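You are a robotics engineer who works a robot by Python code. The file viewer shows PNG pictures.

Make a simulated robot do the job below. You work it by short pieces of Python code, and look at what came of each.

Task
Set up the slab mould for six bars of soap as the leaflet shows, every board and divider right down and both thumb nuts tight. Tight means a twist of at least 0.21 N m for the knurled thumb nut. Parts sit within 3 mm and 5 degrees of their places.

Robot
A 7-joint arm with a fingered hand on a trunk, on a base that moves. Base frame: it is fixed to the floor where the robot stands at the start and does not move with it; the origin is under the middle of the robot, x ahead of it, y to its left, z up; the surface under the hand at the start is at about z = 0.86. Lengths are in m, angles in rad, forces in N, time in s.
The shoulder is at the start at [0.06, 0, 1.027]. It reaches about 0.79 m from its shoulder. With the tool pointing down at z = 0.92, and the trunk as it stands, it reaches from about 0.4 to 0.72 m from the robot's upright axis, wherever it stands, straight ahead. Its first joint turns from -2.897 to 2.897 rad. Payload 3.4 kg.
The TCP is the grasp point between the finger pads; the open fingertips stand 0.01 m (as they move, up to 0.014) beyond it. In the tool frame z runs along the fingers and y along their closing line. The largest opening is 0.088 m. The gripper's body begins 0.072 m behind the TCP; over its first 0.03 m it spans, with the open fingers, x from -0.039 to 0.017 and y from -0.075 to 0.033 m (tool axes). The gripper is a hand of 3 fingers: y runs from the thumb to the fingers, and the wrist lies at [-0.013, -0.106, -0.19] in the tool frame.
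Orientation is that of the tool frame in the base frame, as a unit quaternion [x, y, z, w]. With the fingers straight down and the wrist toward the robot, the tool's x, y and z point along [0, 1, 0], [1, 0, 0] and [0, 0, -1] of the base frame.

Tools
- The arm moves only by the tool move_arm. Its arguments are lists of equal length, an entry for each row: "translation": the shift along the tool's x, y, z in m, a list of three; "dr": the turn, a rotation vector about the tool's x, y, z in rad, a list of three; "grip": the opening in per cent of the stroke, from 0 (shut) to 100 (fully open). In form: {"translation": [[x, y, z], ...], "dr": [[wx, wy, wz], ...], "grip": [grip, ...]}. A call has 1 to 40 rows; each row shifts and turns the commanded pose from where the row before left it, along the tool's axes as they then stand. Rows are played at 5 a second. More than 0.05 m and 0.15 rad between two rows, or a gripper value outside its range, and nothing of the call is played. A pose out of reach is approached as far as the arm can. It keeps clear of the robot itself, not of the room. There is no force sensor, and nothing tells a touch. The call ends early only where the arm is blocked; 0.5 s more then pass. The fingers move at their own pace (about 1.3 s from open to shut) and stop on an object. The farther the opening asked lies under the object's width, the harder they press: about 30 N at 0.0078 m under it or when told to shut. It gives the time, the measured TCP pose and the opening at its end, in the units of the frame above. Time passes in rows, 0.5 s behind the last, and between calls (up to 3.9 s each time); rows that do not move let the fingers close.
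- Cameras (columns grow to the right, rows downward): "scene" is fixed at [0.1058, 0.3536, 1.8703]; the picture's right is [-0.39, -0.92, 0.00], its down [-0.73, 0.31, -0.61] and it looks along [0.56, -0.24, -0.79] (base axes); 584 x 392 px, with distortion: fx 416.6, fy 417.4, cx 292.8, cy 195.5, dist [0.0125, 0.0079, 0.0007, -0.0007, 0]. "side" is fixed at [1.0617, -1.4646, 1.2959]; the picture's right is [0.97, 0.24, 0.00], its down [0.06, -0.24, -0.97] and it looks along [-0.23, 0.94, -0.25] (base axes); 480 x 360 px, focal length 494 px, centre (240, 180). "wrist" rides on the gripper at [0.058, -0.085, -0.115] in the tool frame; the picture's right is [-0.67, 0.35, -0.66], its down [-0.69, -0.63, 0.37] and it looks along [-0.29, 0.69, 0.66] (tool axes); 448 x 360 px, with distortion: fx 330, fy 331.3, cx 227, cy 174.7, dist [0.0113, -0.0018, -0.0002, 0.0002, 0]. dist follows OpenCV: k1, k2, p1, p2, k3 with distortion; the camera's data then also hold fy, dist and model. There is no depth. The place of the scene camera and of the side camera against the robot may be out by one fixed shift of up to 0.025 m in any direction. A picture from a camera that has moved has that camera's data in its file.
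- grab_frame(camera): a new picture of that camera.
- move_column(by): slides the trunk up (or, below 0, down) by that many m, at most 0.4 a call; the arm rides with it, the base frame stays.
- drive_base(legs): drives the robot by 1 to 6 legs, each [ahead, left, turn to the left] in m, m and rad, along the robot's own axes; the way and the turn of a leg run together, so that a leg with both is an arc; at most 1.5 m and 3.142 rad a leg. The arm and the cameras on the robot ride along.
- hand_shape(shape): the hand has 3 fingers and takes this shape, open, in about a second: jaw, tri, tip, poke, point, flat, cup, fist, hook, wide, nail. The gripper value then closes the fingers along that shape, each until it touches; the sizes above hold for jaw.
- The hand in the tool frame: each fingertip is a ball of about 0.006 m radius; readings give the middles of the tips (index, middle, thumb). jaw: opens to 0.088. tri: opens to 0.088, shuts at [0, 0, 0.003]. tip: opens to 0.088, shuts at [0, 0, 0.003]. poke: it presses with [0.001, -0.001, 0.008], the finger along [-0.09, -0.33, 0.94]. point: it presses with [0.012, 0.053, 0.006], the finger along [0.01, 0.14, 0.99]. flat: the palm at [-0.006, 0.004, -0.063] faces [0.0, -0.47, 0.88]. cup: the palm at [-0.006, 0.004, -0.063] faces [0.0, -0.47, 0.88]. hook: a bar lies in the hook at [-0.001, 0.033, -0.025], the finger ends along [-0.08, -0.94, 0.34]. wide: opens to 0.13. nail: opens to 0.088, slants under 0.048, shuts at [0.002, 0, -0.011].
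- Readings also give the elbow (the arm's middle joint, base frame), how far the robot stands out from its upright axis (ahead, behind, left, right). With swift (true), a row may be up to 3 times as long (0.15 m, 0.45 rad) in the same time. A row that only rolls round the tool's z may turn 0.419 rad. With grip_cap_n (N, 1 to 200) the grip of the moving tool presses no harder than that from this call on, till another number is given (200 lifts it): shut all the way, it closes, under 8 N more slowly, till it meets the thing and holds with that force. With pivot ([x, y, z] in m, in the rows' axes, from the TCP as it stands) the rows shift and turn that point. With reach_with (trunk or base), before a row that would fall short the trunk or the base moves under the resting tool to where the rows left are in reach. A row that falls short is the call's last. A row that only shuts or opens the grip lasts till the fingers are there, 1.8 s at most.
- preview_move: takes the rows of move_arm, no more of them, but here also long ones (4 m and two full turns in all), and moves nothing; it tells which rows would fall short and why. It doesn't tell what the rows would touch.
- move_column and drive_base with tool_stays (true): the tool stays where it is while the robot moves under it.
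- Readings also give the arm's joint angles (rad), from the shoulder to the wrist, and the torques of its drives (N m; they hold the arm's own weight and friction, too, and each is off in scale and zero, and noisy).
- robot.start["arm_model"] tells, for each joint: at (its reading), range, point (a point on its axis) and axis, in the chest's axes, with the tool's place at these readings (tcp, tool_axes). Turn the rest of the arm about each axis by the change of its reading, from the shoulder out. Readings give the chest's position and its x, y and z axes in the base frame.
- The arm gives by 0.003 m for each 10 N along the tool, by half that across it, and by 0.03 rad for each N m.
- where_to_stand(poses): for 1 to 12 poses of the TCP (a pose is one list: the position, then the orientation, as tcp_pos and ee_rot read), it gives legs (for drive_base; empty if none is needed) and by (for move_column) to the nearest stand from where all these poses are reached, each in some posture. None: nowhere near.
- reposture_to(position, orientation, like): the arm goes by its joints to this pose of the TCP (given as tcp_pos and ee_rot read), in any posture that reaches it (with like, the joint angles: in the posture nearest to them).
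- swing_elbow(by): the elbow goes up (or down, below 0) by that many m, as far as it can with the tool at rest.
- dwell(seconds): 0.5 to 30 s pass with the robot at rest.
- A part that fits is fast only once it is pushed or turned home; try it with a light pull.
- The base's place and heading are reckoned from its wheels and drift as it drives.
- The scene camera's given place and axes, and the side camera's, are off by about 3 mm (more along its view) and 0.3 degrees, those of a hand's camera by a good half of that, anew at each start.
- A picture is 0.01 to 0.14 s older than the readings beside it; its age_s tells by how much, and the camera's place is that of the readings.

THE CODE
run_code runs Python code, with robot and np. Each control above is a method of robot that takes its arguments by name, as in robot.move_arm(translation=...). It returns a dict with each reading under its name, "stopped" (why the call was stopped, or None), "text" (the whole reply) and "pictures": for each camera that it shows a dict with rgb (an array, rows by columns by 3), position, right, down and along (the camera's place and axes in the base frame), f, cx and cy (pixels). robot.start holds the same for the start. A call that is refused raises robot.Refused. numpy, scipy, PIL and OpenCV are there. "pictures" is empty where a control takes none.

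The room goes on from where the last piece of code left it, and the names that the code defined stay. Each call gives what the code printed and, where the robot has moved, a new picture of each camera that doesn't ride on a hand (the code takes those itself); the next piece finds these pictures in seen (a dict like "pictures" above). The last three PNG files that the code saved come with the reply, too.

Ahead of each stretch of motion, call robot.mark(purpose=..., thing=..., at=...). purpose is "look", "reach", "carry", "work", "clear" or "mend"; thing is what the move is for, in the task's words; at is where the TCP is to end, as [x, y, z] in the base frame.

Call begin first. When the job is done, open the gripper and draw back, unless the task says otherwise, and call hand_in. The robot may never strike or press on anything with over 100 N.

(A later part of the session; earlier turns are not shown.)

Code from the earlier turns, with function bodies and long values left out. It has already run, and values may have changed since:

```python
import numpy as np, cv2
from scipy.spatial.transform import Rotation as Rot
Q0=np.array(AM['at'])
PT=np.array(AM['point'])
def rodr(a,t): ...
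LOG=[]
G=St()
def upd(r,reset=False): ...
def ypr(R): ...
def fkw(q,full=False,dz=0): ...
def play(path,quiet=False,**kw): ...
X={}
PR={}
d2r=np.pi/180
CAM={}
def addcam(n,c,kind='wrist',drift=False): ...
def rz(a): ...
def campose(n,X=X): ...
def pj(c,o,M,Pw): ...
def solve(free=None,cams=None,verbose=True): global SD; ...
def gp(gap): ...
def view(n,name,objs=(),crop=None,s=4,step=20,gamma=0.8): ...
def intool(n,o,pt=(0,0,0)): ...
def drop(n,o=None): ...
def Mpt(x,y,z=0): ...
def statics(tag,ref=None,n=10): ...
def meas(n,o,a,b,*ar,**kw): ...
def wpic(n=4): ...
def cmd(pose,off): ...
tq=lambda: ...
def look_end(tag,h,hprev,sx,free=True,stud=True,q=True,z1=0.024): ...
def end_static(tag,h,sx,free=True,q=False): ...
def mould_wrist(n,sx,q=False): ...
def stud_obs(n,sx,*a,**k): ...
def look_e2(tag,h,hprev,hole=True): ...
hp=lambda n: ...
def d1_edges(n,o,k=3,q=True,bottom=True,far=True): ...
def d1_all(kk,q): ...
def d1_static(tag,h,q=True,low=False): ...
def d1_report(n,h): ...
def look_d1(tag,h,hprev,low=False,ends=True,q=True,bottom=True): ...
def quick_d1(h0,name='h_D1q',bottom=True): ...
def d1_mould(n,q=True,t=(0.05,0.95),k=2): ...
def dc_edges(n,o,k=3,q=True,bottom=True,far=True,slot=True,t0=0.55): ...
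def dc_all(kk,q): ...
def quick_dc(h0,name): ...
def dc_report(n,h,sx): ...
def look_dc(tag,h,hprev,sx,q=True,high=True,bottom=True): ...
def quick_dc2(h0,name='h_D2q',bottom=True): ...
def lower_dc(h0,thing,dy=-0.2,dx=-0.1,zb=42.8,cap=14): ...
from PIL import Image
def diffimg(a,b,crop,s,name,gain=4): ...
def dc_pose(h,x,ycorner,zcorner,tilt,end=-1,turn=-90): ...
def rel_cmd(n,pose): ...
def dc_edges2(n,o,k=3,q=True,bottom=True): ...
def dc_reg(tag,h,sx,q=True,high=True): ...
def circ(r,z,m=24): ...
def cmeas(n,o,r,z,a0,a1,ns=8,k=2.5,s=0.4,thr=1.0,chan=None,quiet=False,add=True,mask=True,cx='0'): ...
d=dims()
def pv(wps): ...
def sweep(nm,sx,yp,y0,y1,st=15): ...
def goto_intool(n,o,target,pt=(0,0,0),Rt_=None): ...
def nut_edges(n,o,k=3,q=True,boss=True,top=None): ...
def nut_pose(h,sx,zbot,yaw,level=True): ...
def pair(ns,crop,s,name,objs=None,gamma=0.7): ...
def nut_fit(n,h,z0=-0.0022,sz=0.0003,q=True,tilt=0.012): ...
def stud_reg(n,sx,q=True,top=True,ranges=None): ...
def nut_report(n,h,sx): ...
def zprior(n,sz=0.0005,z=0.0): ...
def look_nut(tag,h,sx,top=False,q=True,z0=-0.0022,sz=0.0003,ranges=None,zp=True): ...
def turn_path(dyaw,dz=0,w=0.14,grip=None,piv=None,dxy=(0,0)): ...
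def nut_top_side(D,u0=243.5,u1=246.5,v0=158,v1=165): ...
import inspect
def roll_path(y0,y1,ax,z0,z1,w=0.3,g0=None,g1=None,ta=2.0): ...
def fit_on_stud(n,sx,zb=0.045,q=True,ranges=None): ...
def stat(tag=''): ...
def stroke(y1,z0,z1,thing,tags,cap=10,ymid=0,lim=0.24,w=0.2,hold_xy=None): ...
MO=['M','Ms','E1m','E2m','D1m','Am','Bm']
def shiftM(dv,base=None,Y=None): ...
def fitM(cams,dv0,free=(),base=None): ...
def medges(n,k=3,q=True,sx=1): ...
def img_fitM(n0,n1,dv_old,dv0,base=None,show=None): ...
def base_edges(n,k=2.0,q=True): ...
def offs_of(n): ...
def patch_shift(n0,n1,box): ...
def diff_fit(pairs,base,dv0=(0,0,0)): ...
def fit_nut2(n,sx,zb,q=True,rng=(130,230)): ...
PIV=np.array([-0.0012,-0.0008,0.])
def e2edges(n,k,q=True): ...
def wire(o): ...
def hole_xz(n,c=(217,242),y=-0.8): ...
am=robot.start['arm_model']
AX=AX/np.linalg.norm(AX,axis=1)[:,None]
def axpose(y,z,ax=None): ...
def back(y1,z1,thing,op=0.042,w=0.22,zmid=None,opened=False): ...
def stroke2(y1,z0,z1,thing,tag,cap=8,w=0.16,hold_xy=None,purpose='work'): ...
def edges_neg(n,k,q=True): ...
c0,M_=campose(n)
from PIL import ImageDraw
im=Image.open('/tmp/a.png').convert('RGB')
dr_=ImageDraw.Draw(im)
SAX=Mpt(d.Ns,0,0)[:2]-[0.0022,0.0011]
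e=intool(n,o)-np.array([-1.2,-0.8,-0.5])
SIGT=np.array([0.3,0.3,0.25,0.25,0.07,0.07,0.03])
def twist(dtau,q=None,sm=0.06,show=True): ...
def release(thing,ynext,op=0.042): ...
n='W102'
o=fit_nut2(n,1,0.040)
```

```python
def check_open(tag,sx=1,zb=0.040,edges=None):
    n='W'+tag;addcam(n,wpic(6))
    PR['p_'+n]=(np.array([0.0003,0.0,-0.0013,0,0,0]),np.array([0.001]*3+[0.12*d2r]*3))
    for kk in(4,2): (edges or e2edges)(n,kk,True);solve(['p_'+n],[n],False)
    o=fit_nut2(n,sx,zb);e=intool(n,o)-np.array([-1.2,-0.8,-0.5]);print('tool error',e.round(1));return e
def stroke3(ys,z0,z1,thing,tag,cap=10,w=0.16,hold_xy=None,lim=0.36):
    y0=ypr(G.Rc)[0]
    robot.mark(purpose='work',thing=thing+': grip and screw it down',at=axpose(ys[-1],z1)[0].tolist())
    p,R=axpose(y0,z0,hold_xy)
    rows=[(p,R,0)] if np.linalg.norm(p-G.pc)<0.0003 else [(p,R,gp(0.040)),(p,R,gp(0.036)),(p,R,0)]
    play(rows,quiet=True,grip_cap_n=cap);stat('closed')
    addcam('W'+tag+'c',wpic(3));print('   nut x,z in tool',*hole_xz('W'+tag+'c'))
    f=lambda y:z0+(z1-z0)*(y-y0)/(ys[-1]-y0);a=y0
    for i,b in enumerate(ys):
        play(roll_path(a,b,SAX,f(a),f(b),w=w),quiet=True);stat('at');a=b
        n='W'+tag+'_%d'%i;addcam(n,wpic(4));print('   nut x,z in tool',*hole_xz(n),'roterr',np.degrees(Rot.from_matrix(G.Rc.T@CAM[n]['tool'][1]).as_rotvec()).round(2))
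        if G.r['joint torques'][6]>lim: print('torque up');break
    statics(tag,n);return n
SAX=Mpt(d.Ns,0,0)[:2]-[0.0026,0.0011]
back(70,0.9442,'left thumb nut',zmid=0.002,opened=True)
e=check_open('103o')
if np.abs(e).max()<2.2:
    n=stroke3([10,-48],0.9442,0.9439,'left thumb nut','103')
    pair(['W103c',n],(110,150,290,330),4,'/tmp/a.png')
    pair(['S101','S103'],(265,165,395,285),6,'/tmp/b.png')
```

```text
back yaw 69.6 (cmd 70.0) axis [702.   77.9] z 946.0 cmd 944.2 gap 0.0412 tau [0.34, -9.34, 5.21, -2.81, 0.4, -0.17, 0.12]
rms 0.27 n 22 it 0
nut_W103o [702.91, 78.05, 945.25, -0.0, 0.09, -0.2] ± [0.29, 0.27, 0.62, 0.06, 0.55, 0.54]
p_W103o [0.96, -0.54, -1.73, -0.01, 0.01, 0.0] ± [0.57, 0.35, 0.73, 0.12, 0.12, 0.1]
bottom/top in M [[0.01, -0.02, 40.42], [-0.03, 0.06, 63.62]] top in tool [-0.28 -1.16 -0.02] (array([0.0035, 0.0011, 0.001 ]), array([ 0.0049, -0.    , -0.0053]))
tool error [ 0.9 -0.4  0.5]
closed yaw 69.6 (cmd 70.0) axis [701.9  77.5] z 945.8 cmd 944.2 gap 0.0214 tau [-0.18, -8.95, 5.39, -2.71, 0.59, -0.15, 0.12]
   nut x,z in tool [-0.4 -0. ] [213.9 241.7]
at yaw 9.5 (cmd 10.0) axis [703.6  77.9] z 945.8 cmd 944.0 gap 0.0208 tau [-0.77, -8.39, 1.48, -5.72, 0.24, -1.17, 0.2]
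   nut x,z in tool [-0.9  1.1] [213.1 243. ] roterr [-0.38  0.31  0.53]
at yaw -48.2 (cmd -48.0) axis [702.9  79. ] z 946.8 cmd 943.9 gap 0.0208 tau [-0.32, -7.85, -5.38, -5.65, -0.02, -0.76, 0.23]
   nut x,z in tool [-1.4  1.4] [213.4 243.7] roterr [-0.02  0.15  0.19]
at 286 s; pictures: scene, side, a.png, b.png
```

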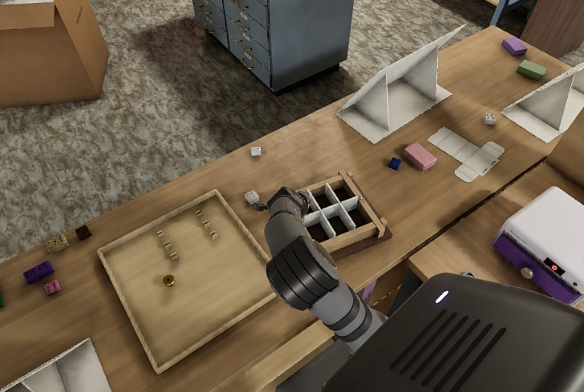

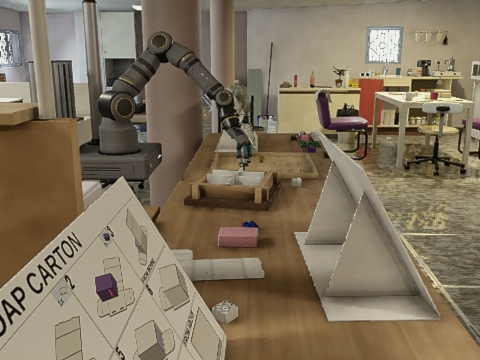

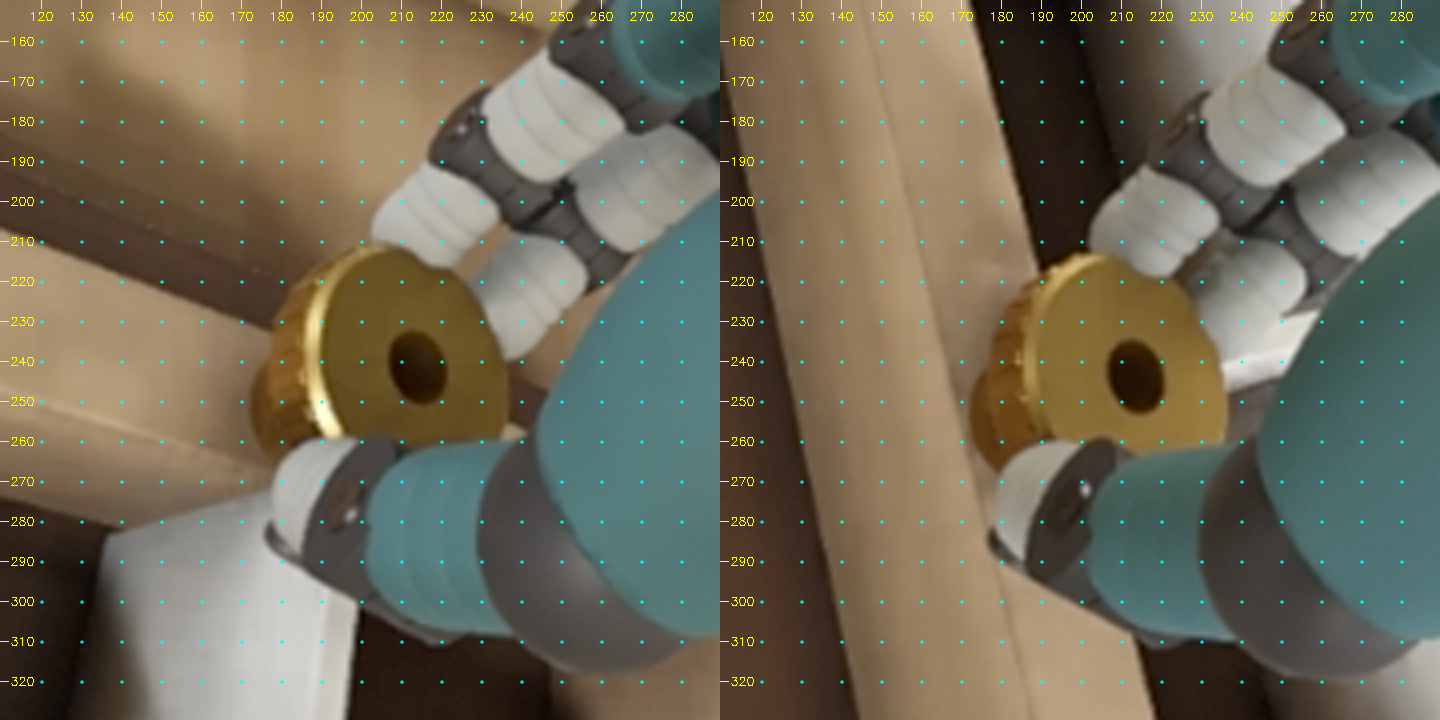

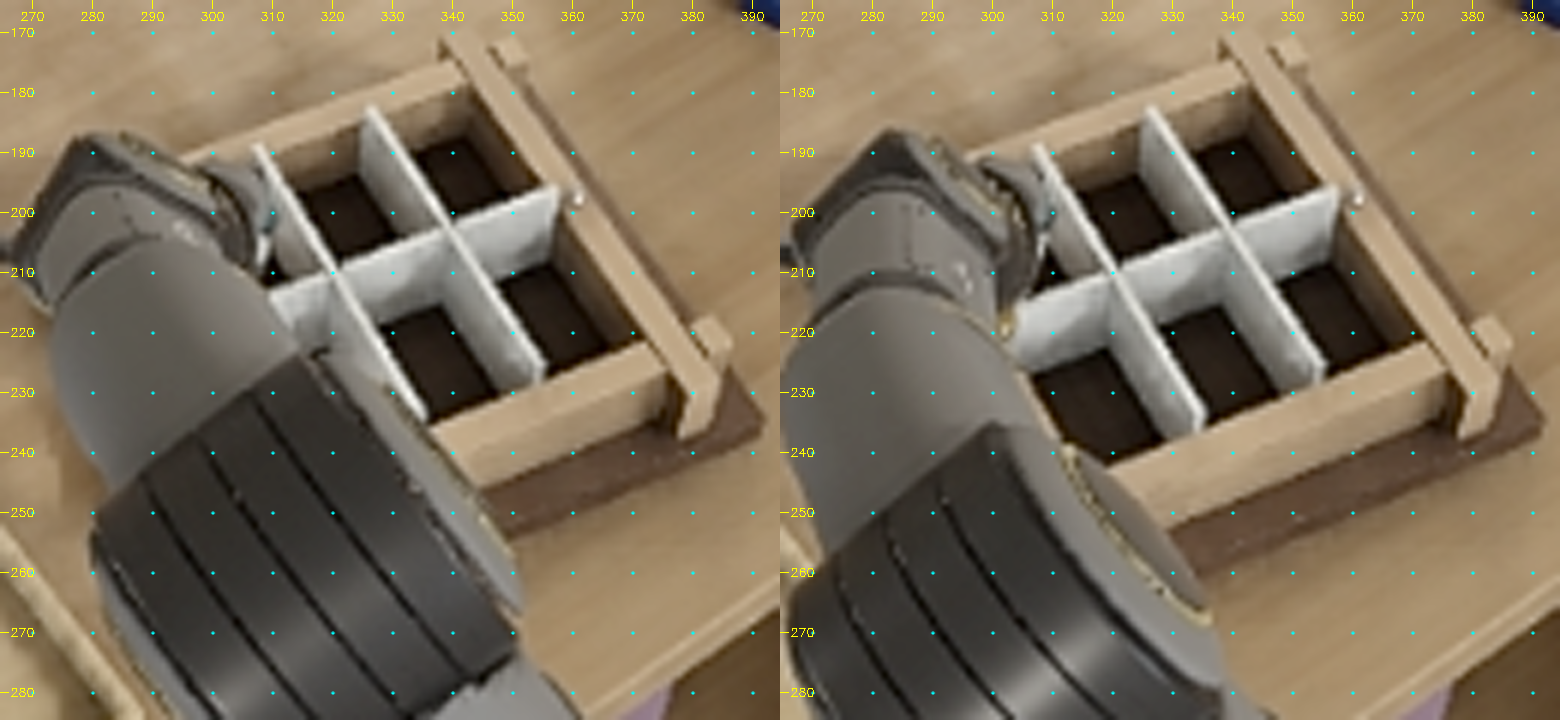

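```python
def check_neg(tag):
    n='W'+tag;addcam(n,wpic(8))
    PR['p_'+n]=(np.array([0.0005,-0.0003,-0.0013,0,0,0]),np.array([0.0015]*3+[0.15*d2r]*3))
    for kk in(4,3,2): edges_neg(n,kk,True);solve(['p_'+n],[n],False)
    return fit_nut2(n,1,0.040)
release('left thumb nut',68)
check_neg('104')
back(68,0.9425,'left thumb nut',zmid=0.002,opened=True)
e=check_open('105o')
```

```text
open yaw -48.2 (cmd -48.0) axis [703.3  77.6] z 947.0 cmd 943.9 gap 0.0393 tau [-0.09, -7.2, -3.94, -4.3, -0.03, -0.22, 0.08]
F [ 1.4  1.7 -2.9] M [-0.    0.01] twist 0.088 ± 0.048 chi [ 1.5 -0.7  1.5 -0.6 -0.7  0.3  0.2 -0.1  0.1]
rms 0.86 n 45 it 1
nut_W104 [703.41, 78.23, 944.04, 0.0, -0.22, -0.03] ± [0.23, 0.29, 0.38, 0.06, 0.53, 0.55]
p_W104 [0.88, 0.39, -1.29, -0.01, -0.13, -0.09] ± [0.24, 0.21, 0.29, 0.12, 0.11, 0.09]
bottom/top in M [[0.05, -0.46, 39.21], [0.14, -0.45, 62.41]] top in tool [-2.01 -1.55  1.64] (array([0.0042, 0.0012, 0.0018]), array([ 0.0024, -0.0024, -0.0033]))
back yaw 67.6 (cmd 68.0) axis [703.3  78.1] z 943.8 cmd 942.5 gap 0.0393 tau [-0.6, -8.45, 4.8, -3.49, 0.47, -0.04, 0.05]
rms 0.24 n 22 it 0
nut_W105o [702.91, 78.1, 944.82, 0.0, 0.11, -0.07] ± [0.29, 0.27, 0.64, 0.06, 0.54, 0.54]
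p_W105o [0.84, -0.11, -1.24, -0.0, 0.01, -0.02] ± [0.58, 0.34, 0.73, 0.12, 0.12, 0.1]
bottom/top in M [[0.07, 0.02, 40.0], [0.02, 0.05, 63.2]] top in tool [ 0.04 -1.3  -1.38] (array([0.0039, 0.0011, 0.0009]), array([ 0.0026, -0.0057, -0.0068]))
tool error [ 1.2 -0.5 -0.9]
at 291 s; pictures: scene, side
```

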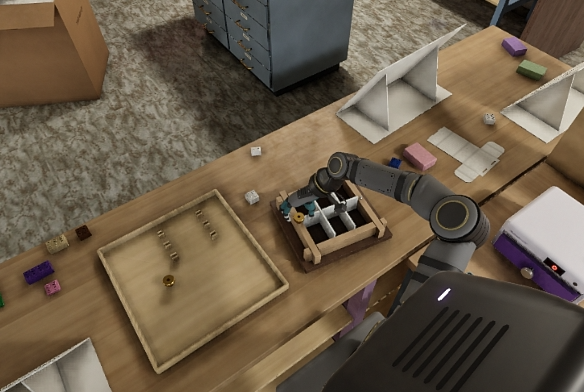

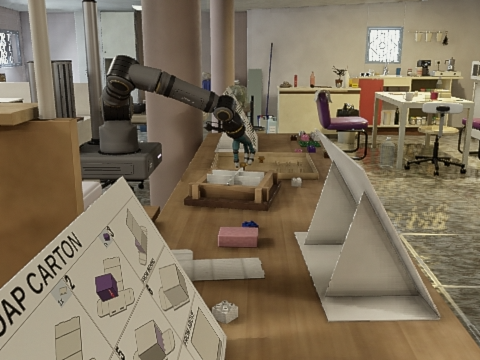

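```python
SAX=Mpt(d.Ns,0,0)[:2]-[0.0034,0.0011]
n=stroke3([30,-8,-42],0.9425,0.9420,'left thumb nut','105',cap=12,hold_xy=Mpt(d.Ns,0,0)[:2]-[0.0026,0.0011],lim=0.34)
pair(['W105c',n],(110,150,290,330),4,'/tmp/a.png')
pair(['S103','S105'],(265,165,395,285),6,'/tmp/b.png')
```

```text
closed yaw 67.6 (cmd 68.0) axis [703.   78.1] z 943.5 cmd 942.5 gap 0.0215 tau [-0.29, -8.8, 5.22, -3.45, 0.58, -0.28, 0.09]
   nut x,z in tool [-0.7 -1. ] [215.7 241.6]
at yaw 29.6 (cmd 30.0) axis [702.3  77.8] z 944.6 cmd 942.3 gap 0.0205 tau [-0.39, -7.33, 1.94, -3.31, 0.26, -0.07, 0.15]
   nut x,z in tool [-1.1 -1.3] [216.7 242. ] roterr [-0.19  0.07  0.49]
at yaw -8.3 (cmd -8.0) axis [701.4  77.7] z 943.9 cmd 942.2 gap 0.0208 tau [-0.66, -7.36, -1.2, -4.99, 0.22, -0.55, 0.16]
   nut x,z in tool [-0.5 -0.7] [215.  241.5] roterr [-0.1   0.21  0.3 ]
at yaw -42.0 (cmd -42.0) axis [701.5  78.7] z 943.7 cmd 942.0 gap 0.0213 tau [0.48, -7.62, -4.21, -4.32, 0.04, -0.54, 0.13]
   nut x,z in tool [-0.9 -1.5] [216.7 241.6] roterr [ 0.1   0.26 -0.06]
at 299 s; pictures: scene, side, a.png, b.png
```

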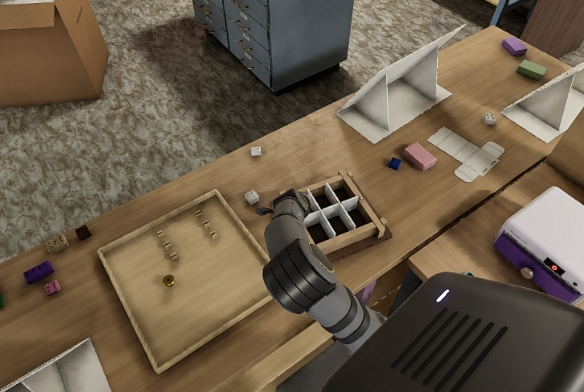

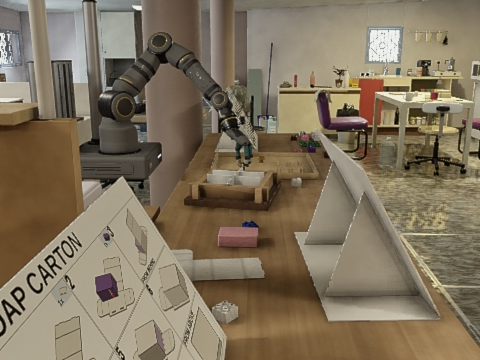

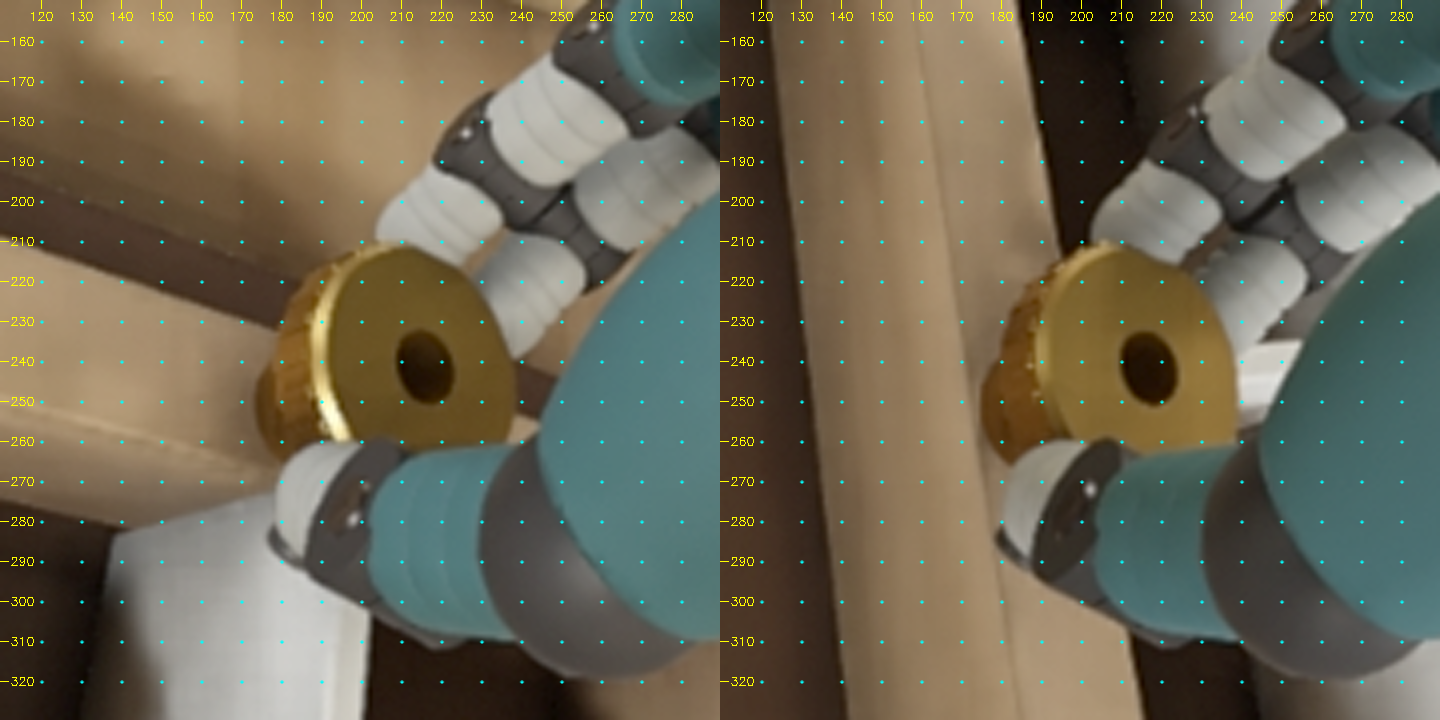

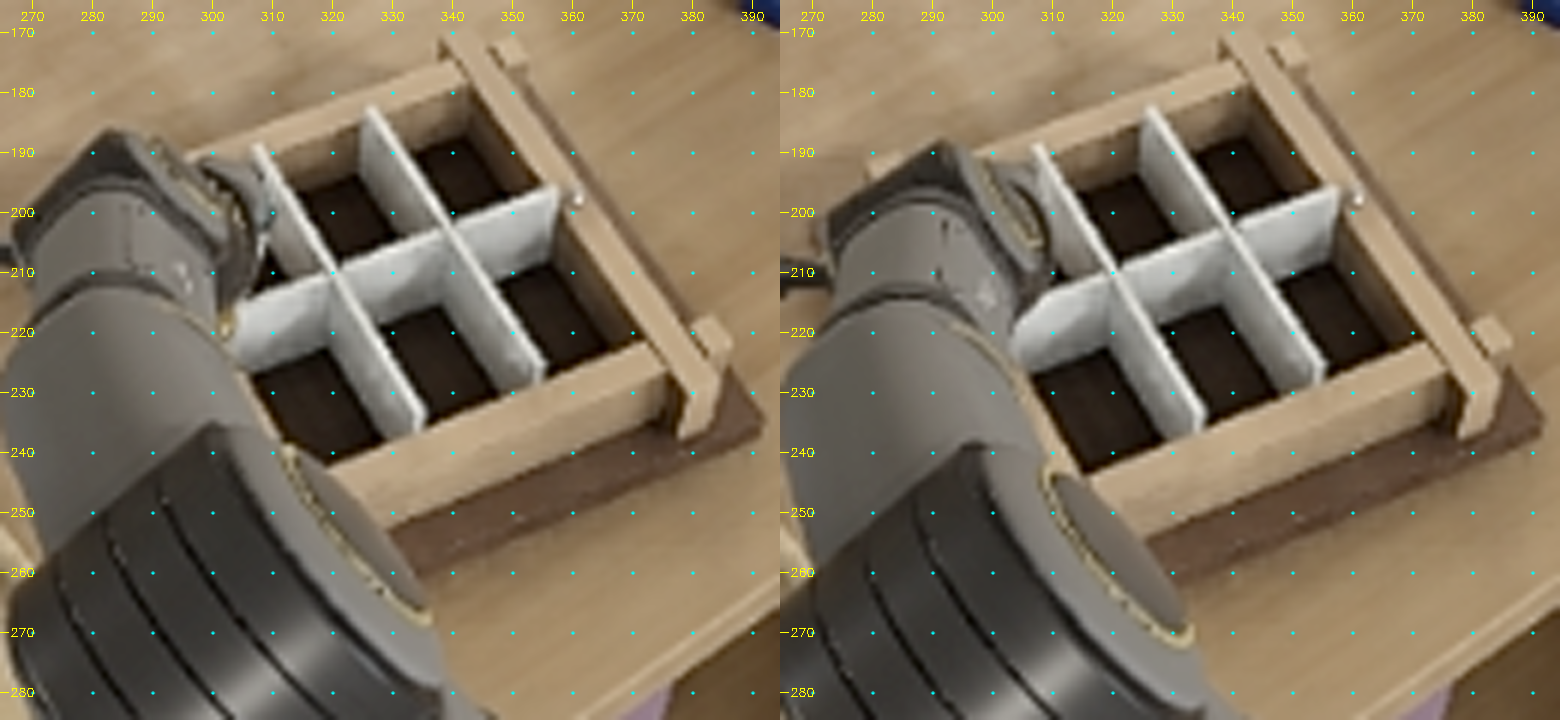

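```python
release('left thumb nut',68)
check_neg('106')
back(68,0.9424,'left thumb nut',zmid=0.002,opened=True)
e=check_open('107o')
if np.abs(e).max()<2.0:
    n=stroke3([30,-8,-42],0.9424,0.9418,'left thumb nut','107',cap=12,lim=0.30)
    pair(['W107c',n],(110,150,290,330),4,'/tmp/a.png')
    pair(['S105','S107'],(265,165,395,285),6,'/tmp/b.png')
```

```text
open yaw -42.1 (cmd -42.0) axis [702.4  77.9] z 944.1 cmd 942.0 gap 0.0401 tau [-0.13, -7.1, -4.2, -4.08, 0.04, -0.31, 0.09]
F [0.4 1.2 0. ] M [0.01 0.02] twist 0.008 ± 0.050 chi [-1.4  1.6 -1.1 -0.4  0.1  0.2 -0.   0.1  0.3]
rms 0.84 n 44 it 1
nut_W106 [703.34, 78.25, 943.96, 0.0, -0.19, 0.0] ± [0.24, 0.29, 0.38, 0.06, 0.53, 0.55]
p_W106 [0.67, -0.15, -0.43, 0.02, -0.07, -0.05] ± [0.26, 0.21, 0.3, 0.12, 0.11, 0.09]
bottom/top in M [[0.09, -0.38, 39.14], [0.17, -0.38, 62.34]] top in tool [-1.13 -0.75 -0.83] (array([0.0037, 0.0013, 0.0011]), array([ 0.0043, -0.003 , -0.0024]))
back yaw 67.5 (cmd 68.0) axis [701.6  78.6] z 944.5 cmd 942.4 gap 0.04 tau [-0.5, -9.09, 3.65, -3.57, 0.44, -0.14, 0.14]
rms 0.23 n 22 it 1
nut_W107o [702.89, 78.1, 944.52, -0.0, 0.08, -0.17] ± [0.29, 0.27, 0.65, 0.06, 0.54, 0.54]
p_W107o [1.13, -0.83, -1.58, -0.01, -0.0, 0.02] ± [0.59, 0.33, 0.73, 0.12, 0.12, 0.1]
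bottom/top in M [[0.05, 0.0, 39.69], [0.02, 0.07, 62.89]] top in tool [-0.81 -1.31 -1.6 ] (array([0.0039, 0.0014, 0.0005]), array([-0.    , -0.0044, -0.0077]))
tool error [ 0.4 -0.5 -1.1]
closed yaw 67.5 (cmd 68.0) axis [701.6  78.6] z 944.1 cmd 942.4 gap 0.0236 tau [-0.41, -8.96, 4.37, -4.09, 0.53, -0.15, 0.09]
   nut x,z in tool [-1.4 -1. ] [216.7 242.6]
at yaw 30.1 (cmd 30.0) axis [700.4  79.3] z 943.9 cmd 942.2 gap 0.023 tau [0.74, -8.73, 1.37, -5.86, 0.31, -1.0, 0.17]
   nut x,z in tool [-1.6 -1.4] [217.6 242.7] roterr [-0.04  0.06 -0.1 ]
at yaw -8.2 (cmd -8.0) axis [702.5  82.8] z 945.6 cmd 942.0 gap 0.0174 tau [3.22, -7.4, -5.36, -4.15, -0.24, -0.39, -0.07]
   nut x,z in tool [ 0.2 -2.2] [216.1 239.8] roterr [-0.19  0.22  0.23]
at yaw -42.1 (cmd -42.0) axis [705.1  79.2] z 945.8 cmd 941.8 gap 0.0105 tau [0.24, -6.35, -5.08, -1.55, -0.16, 0.55, 0.01]
   nut x,z in tool [-1.  1.] [213.4 243. ] roterr [-0.28  0.69  0.08]
at 311 s; pictures: scene, side, a.png, b.png
```

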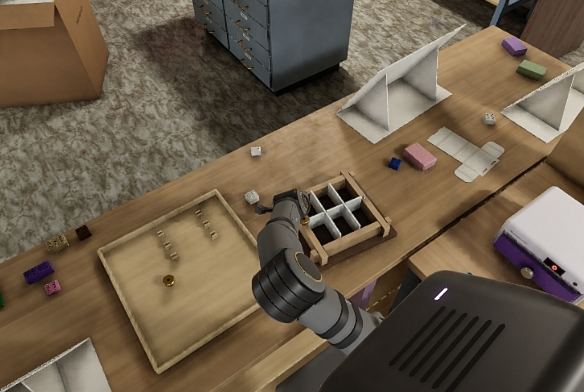

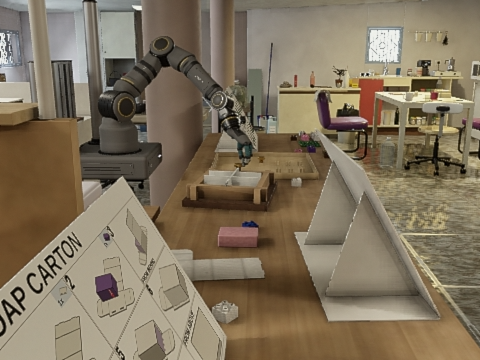

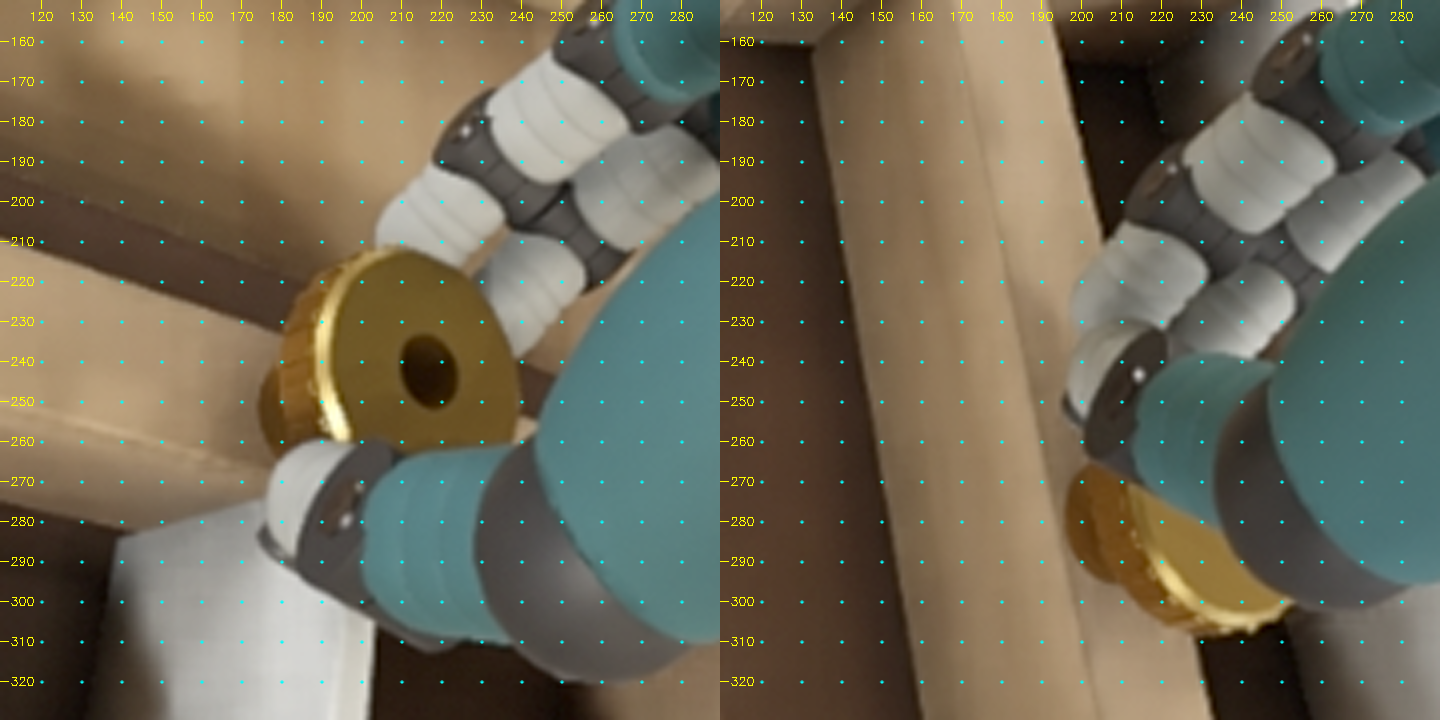

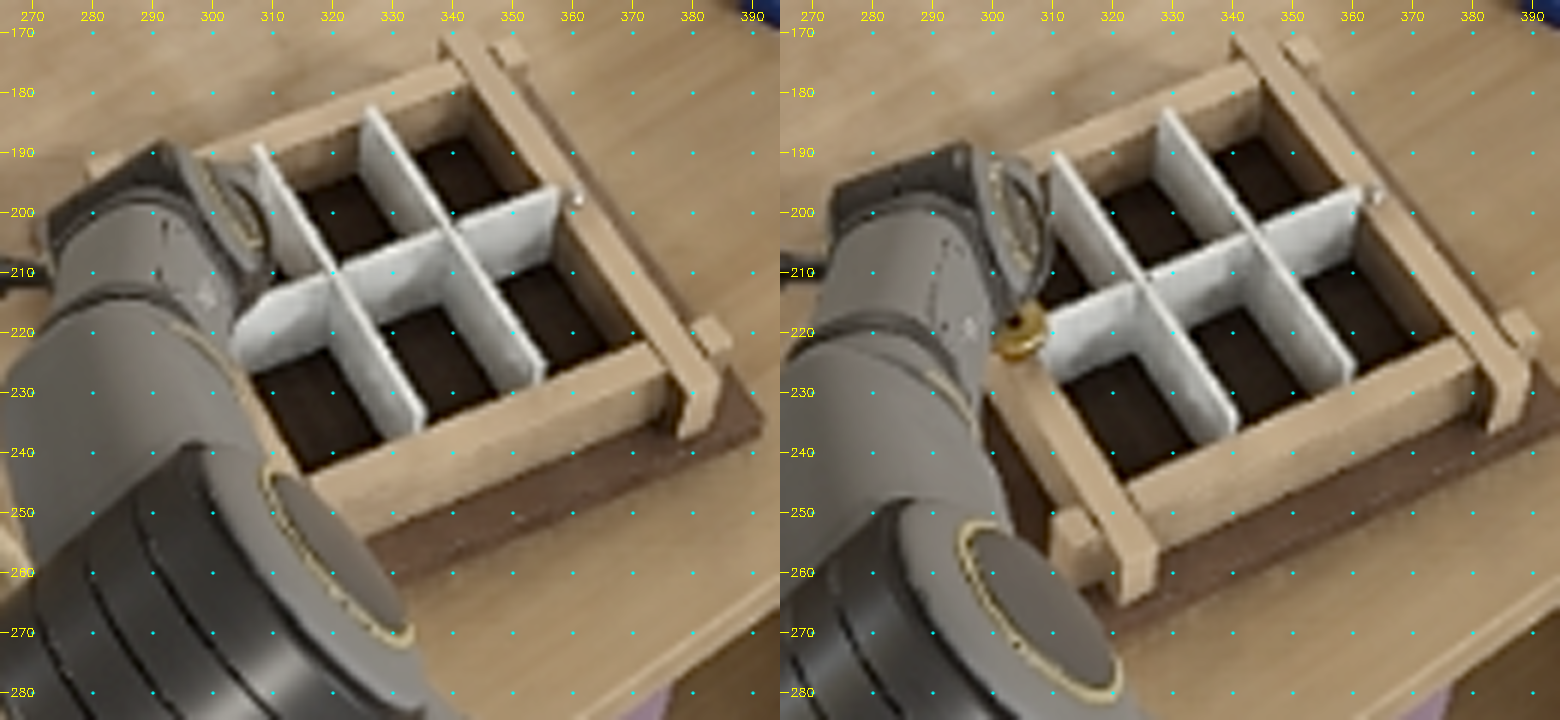

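```python
print(G.r['fingertips'])
X_MO1={k:X[k].copy() for k in MO};D1x1=X['D1x'].copy()
prs=[('S105','S107',(370,214,396,242),(-0.11,0.11,0.02)),('S105','S107',(334,166,356,184),(-0.105,-0.1,0.035)),('S105','S107',(320,178,332,196),(-0.03,-0.08,0.045)),('S105','S107',(326,228,356,254),(0.0,0.09,0.035)),
     ('D105','D107',(182,181,204,207),(-0.105,0.11,0.02)),('D105','D107',(252,184,272,212),(-0.105,-0.11,0.02)),('D105','D107',(268,170,284,190),(0.105,-0.11,0.02))]
dv2=diff_fit(prs,X_MO1)
shiftM(dv2,X_MO1);print('left stud',Mpt(d.Ns,0,0),'right stud',Mpt(-d.Ns,0,0),np.degrees(X['M'][3]))
def moveD1x(dv,base,v0):
    c=base['M'][:3];v=v0.copy();v[:3]=c+rz(dv[2])@(v[:3]-c)+[dv[0],dv[1],0];v[3]+=dv[2];X['D1x']=v
moveD1x(dv2,X_MO1,D1x1)
n='W107_2';X['p_'+n]=np.array([0.0008,-0.0002,-0.001,0,0,0])
view(n,'/tmp/a.png',['E2m','D1x','Am'],s=3,step=20,gamma=0.7)
pair(['W107_0','W107_1'],(110,150,290,330),4,'/tmp/b.png')
pair(['D105','D107'],(175,150,295,215),6,'/tmp/c.png')
```

```text
[[0.0052, 0.005, 0.0006], [-0.0087, 0.0123, 0.0038], [0.0005, -0.0031, -0.0011]]
S107 (370, 214, 396, 242) [ 4.82 -0.94] 9.1
S107 (334, 166, 356, 184) [ 2.14 -0.02] 10.3
S107 (320, 178, 332, 196) [3.07 0.82] 11.6
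S107 (326, 228, 356, 254) [5.44 0.66] 11.2
D107 (182, 181, 204, 207) [-2.07  1.17] 6.1
D107 (252, 184, 272, 212) [-1.24  0.08] 10.6
D107 (268, 170, 284, 190) [-3.31  0.05] 8.8
dM [-6.67 -9.53] 2.15 res [-0.15 -0.02 -0.04  0.11 -0.23 -0.13 -0.06 -0.37 -0.3  -0.03 -0.11  0.34 -0.25  0.14]
left stud [0.6926 0.0684 0.8816] right stud [ 0.7032 -0.1269  0.8816] 93.10435517623175
at 311 s; pictures: a.png, b.png, c.png
```

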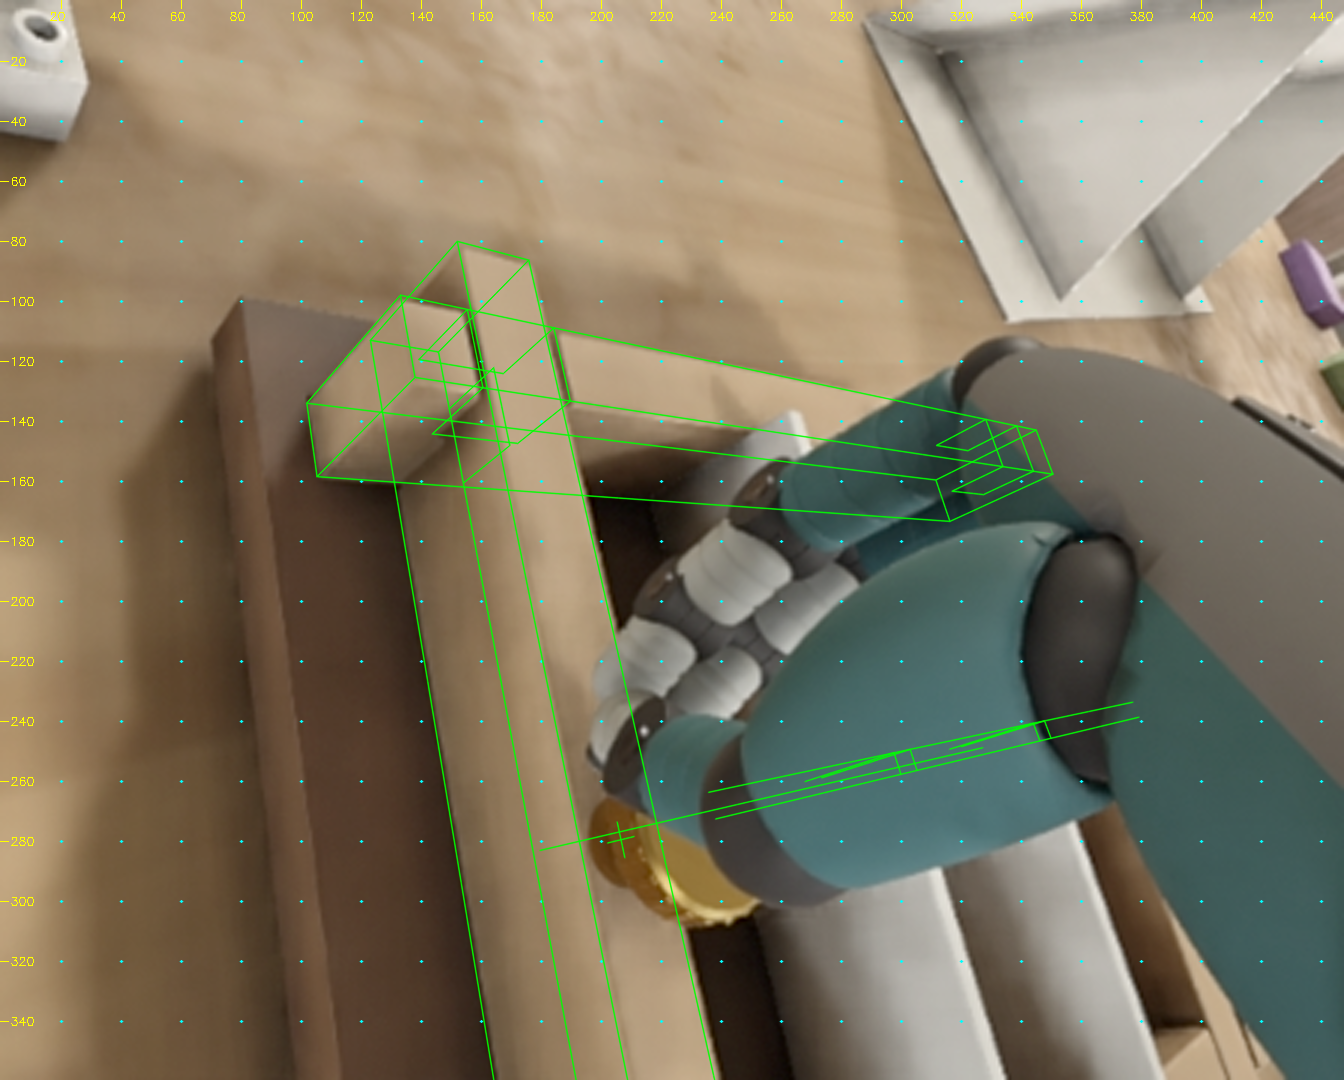

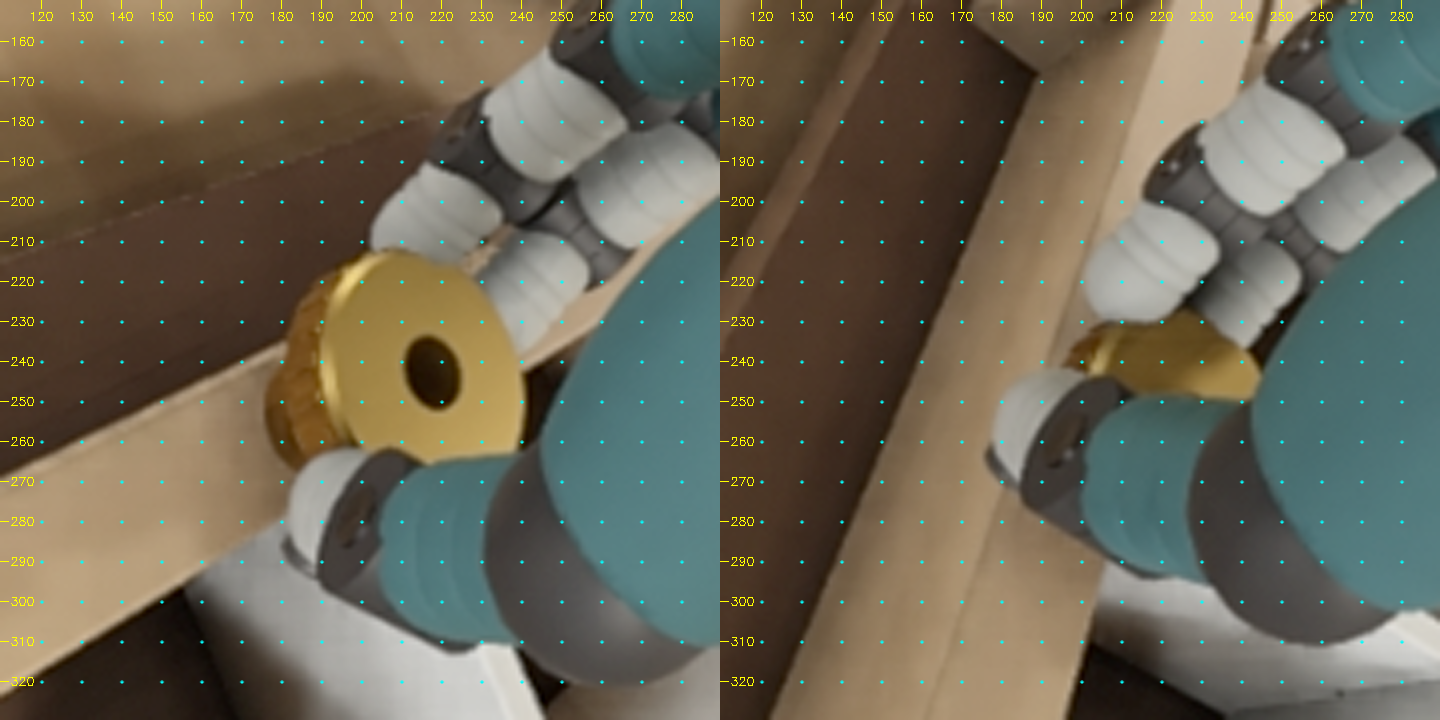

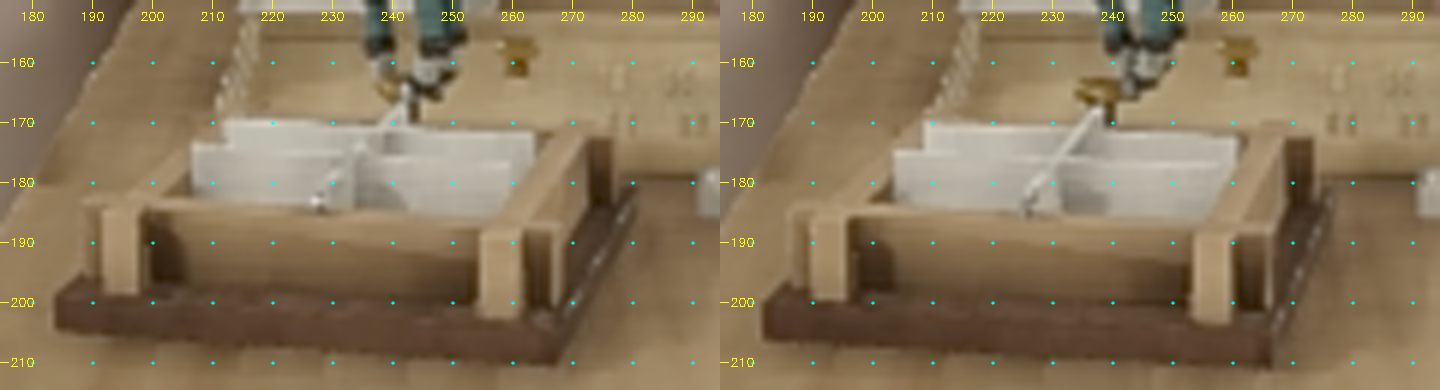

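```python
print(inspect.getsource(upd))
qa=CAM['W105_0']['c']['q'];qb=CAM['W107_0']['c']['q'];print(qa,qb)
twist(np.array([0.74,-8.73,1.37,-5.86,0.31,-1.0,0.17])-[-0.39,-7.33,1.94,-3.31,0.26,-0.07,0.15],q=qb)
qa=CAM['W105_1']['c']['q'];qb=CAM['W107_1']['c']['q'];print(qa,qb)
twist(np.array([3.22,-7.4,-5.36,-4.15,-0.24,-0.39,-0.07])-[-0.66,-7.36,-1.2,-4.99,0.22,-0.55,0.16],q=qb)
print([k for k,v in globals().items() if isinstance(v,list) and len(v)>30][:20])
```

```text
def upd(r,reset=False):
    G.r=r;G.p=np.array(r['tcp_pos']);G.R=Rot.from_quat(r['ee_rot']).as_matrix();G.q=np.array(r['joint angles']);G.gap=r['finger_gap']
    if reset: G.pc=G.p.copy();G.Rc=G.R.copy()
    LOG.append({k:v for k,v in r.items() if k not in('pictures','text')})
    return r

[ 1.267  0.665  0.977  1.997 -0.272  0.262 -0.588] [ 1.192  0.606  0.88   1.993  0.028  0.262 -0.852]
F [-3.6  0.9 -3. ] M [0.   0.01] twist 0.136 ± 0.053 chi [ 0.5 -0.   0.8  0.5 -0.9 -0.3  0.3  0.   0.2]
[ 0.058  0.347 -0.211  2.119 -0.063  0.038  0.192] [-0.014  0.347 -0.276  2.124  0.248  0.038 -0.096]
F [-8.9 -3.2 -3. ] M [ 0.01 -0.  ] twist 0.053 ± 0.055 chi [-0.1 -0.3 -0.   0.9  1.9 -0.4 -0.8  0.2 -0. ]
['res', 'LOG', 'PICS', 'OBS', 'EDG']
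at 311 s; pictures: none, as the robot has not moved
```

```python
print(len(LOG));print(np.array(am['range']))
for L in LOG[-16:]: print(L['time'],np.round(ypr(Rot.from_quat(L['ee_rot']).as_matrix())[0]),L['finger_gap'],L['joint angles'],L['joint torques'])
def linkframes(q):
    R=np.eye(3);p=np.zeros(3);out=[];pts=[];axs=[]
    for i in range(7):
        pts.append(R@PT[i]+p);axs.append(R@AX[i])
        Ri=rodr(AX[i],q[i]-Q0[i]);p=p+R@(PT[i]-Ri@PT[i]);R=R@Ri;out.append((R.copy(),p.copy()))
    return out,np.array(pts),np.array(axs)
def greg(q):
    fr,pts,axs=linkframes(q);Y=np.zeros((7,28));g=np.array([0,0,9.81])
    for k in range(7):
        R,p=fr[k];o=R@PT[k]+p
        for i in range(k+1):
            Y[i,4*k]=axs[i]@np.cross(o-pts[i],g)
            for j in range(3): Y[i,4*k+1+j]=axs[i]@np.cross(R[:,j],g)
    return Y
LL=[L for L in LOG if 'joint torques' in L]
Qs=np.array([L['joint angles'] for L in LL]);Ts=np.array([L['joint torques'] for L in LL]);gaps=np.array([L['finger_gap'] for L in LL])
Ys=np.array([greg(q) for q in Qs])
dq=np.zeros_like(Qs);last=np.zeros(7)
for i in range(1,len(Qs)):
    dd=Qs[i]-Qs[i-1];last=np.where(np.abs(dd)>0.012,np.sign(dd),last);dq[i]=last
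GM=[]
for j in range(7):
    A=np.c_[Ys[:,j,:],np.ones(len(Qs)),dq[:,j]];w=np.ones(len(Qs))
    for it in range(15):
        x=np.linalg.lstsq(np.r_[A*w[:,None],1e-2*np.eye(A.shape[1])],np.r_[Ts[:,j]*w,np.zeros(A.shape[1])],rcond=None)[0];r=Ts[:,j]-A@x;s=1.48*np.median(np.abs(r));w=1/np.sqrt(1+(r/(1.5*s))**2)
    GM.append(x);print(j+1,'robust sd',s.round(3),'fric',x[-1].round(3),'res last',r[-16:].round(2))
```

```text
137
[[-2.8623  2.8623]
 [-1.4661  2.0595]
 [-2.5656  2.5656]
 [ 0.0349  2.5656]
 [-2.8623  2.8623]
 [-2.0071  2.0071]
 [-3.002   3.002 ]]
279.9 70.0 0.0412 [1.34, 1.133, 1.255, 1.653, -0.517, 0.88, -1.141] [0.34, -9.34, 5.21, -2.81, 0.4, -0.17, 0.12]
281.3 70.0 0.0214 [1.342, 1.131, 1.255, 1.655, -0.517, 0.878, -1.14] [-0.18, -8.95, 5.39, -2.71, 0.59, -0.15, 0.12]
283.7 9.0 0.0208 [0.929, 0.429, 0.641, 2.087, -0.354, 0.087, -0.017] [-0.77, -8.39, 1.48, -5.72, 0.24, -1.17, 0.2]
286.0 -48.0 0.0208 [-0.75, 0.653, -0.96, 1.976, -0.073, 0.398, 1.119] [-0.32, -7.85, -5.38, -5.65, -0.02, -0.76, 0.23]
287.4 -48.0 0.0393 [-0.745, 0.653, -0.956, 1.972, -0.073, 0.401, 1.117] [-0.09, -7.2, -3.94, -4.3, -0.03, -0.22, 0.08]
290.5 68.0 0.0393 [1.321, 1.051, 1.18, 1.677, -0.403, 0.812, -1.185] [-0.6, -8.45, 4.8, -3.49, 0.47, -0.04, 0.05]
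292.0 68.0 0.0215 [1.321, 1.052, 1.18, 1.677, -0.401, 0.812, -1.187] [-0.29, -8.8, 5.22, -3.45, 0.58, -0.28, 0.09]
294.0 30.0 0.0205 [1.267, 0.665, 0.977, 1.997, -0.272, 0.262, -0.588] [-0.39, -7.33, 1.94, -3.31, 0.26, -0.07, 0.15]
296.2 -8.0 0.0208 [0.058, 0.347, -0.211, 2.119, -0.063, 0.038, 0.192] [-0.66, -7.36, -1.2, -4.99, 0.22, -0.55, 0.16]
298.6 -42.0 0.0213 [-0.787, 0.674, -1.018, 2.018, 0.162, 0.312, 0.815] [0.48, -7.62, -4.21, -4.32, 0.04, -0.54, 0.13]
300.0 -42.0 0.0401 [-0.785, 0.675, -1.018, 2.016, 0.162, 0.312, 0.815] [-0.13, -7.1, -4.2, -4.08, 0.04, -0.31, 0.09]
303.6 68.0 0.04 [1.241, 0.918, 1.025, 1.681, -0.148, 0.775, -1.353] [-0.5, -9.09, 3.65, -3.57, 0.44, -0.14, 0.14]
305.1 68.0 0.0236 [1.241, 0.918, 1.023, 1.682, -0.148, 0.773, -1.353] [-0.41, -8.96, 4.37, -4.09, 0.53, -0.15, 0.09]
306.9 30.0 0.023 [1.192, 0.606, 0.88, 1.993, 0.028, 0.262, -0.852] [0.74, -8.73, 1.37, -5.86, 0.31, -1.0, 0.17]
309.2 -8.0 0.0174 [-0.014, 0.347, -0.276, 2.124, 0.248, 0.038, -0.096] [3.22, -7.4, -5.36, -4.15, -0.24, -0.39, -0.07]
311.0 -42.0 0.0105 [-0.86, 0.754, -1.119, 2.014, 0.452, 0.333, 0.583] [0.24, -6.35, -5.08, -1.55, -0.16, 0.55, 0.01]
1 robust sd 0.356 fric -0.01 res last [ 0.55  0.03 -0.23 -0.2   0.04 -0.34 -0.03  0.03 -0.16  0.6  -0.01 -0.15 -0.06  1.21  3.71  0.33]
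2 robust sd 0.488 fric 0.065 res last [-0.33  0.05 -1.2  -0.46  0.22  0.47  0.12 -0.02  0.27 -0.53 -0.   -0.1   0.03 -1.34  0.08  0.63]
3 robust sd 0.365 fric 0.078 res last [-0.04  0.15  0.52 -1.24  0.19 -0.11  0.31 -0.88 -0.06  0.09  0.11 -0.53  0.19 -1.08 -4.16 -0.22]
4 robust sd 0.288 fric 0.052 res last [ 0.21  0.32 -1.03 -1.27  0.08 -0.12 -0.08  0.94 -0.21 -0.03  0.22  0.38 -0.14 -1.41  0.68  2.58]
5 robust sd 0.098 fric 0.014 res last [-0.11  0.08  0.07 -0.   -0.01 -0.02  0.08  0.02  0.05 -0.02 -0.02 -0.06  0.03  0.05 -0.41 -0.24]
6 robust sd 0.109 fric 0.009 res last [-0.02  0.01 -0.73 -0.55 -0.01  0.1  -0.14  0.28 -0.11 -0.23  0.   -0.07 -0.08 -0.72  0.05  0.92]
7 robust sd 0.039 fric 0.01 res last [ 0.04  0.04  0.1   0.13 -0.02 -0.03  0.01  0.05  0.06  0.03 -0.01  0.06  0.01  0.07 -0.17 -0.09]
at 311 s; pictures: none, as the robot has not moved
```

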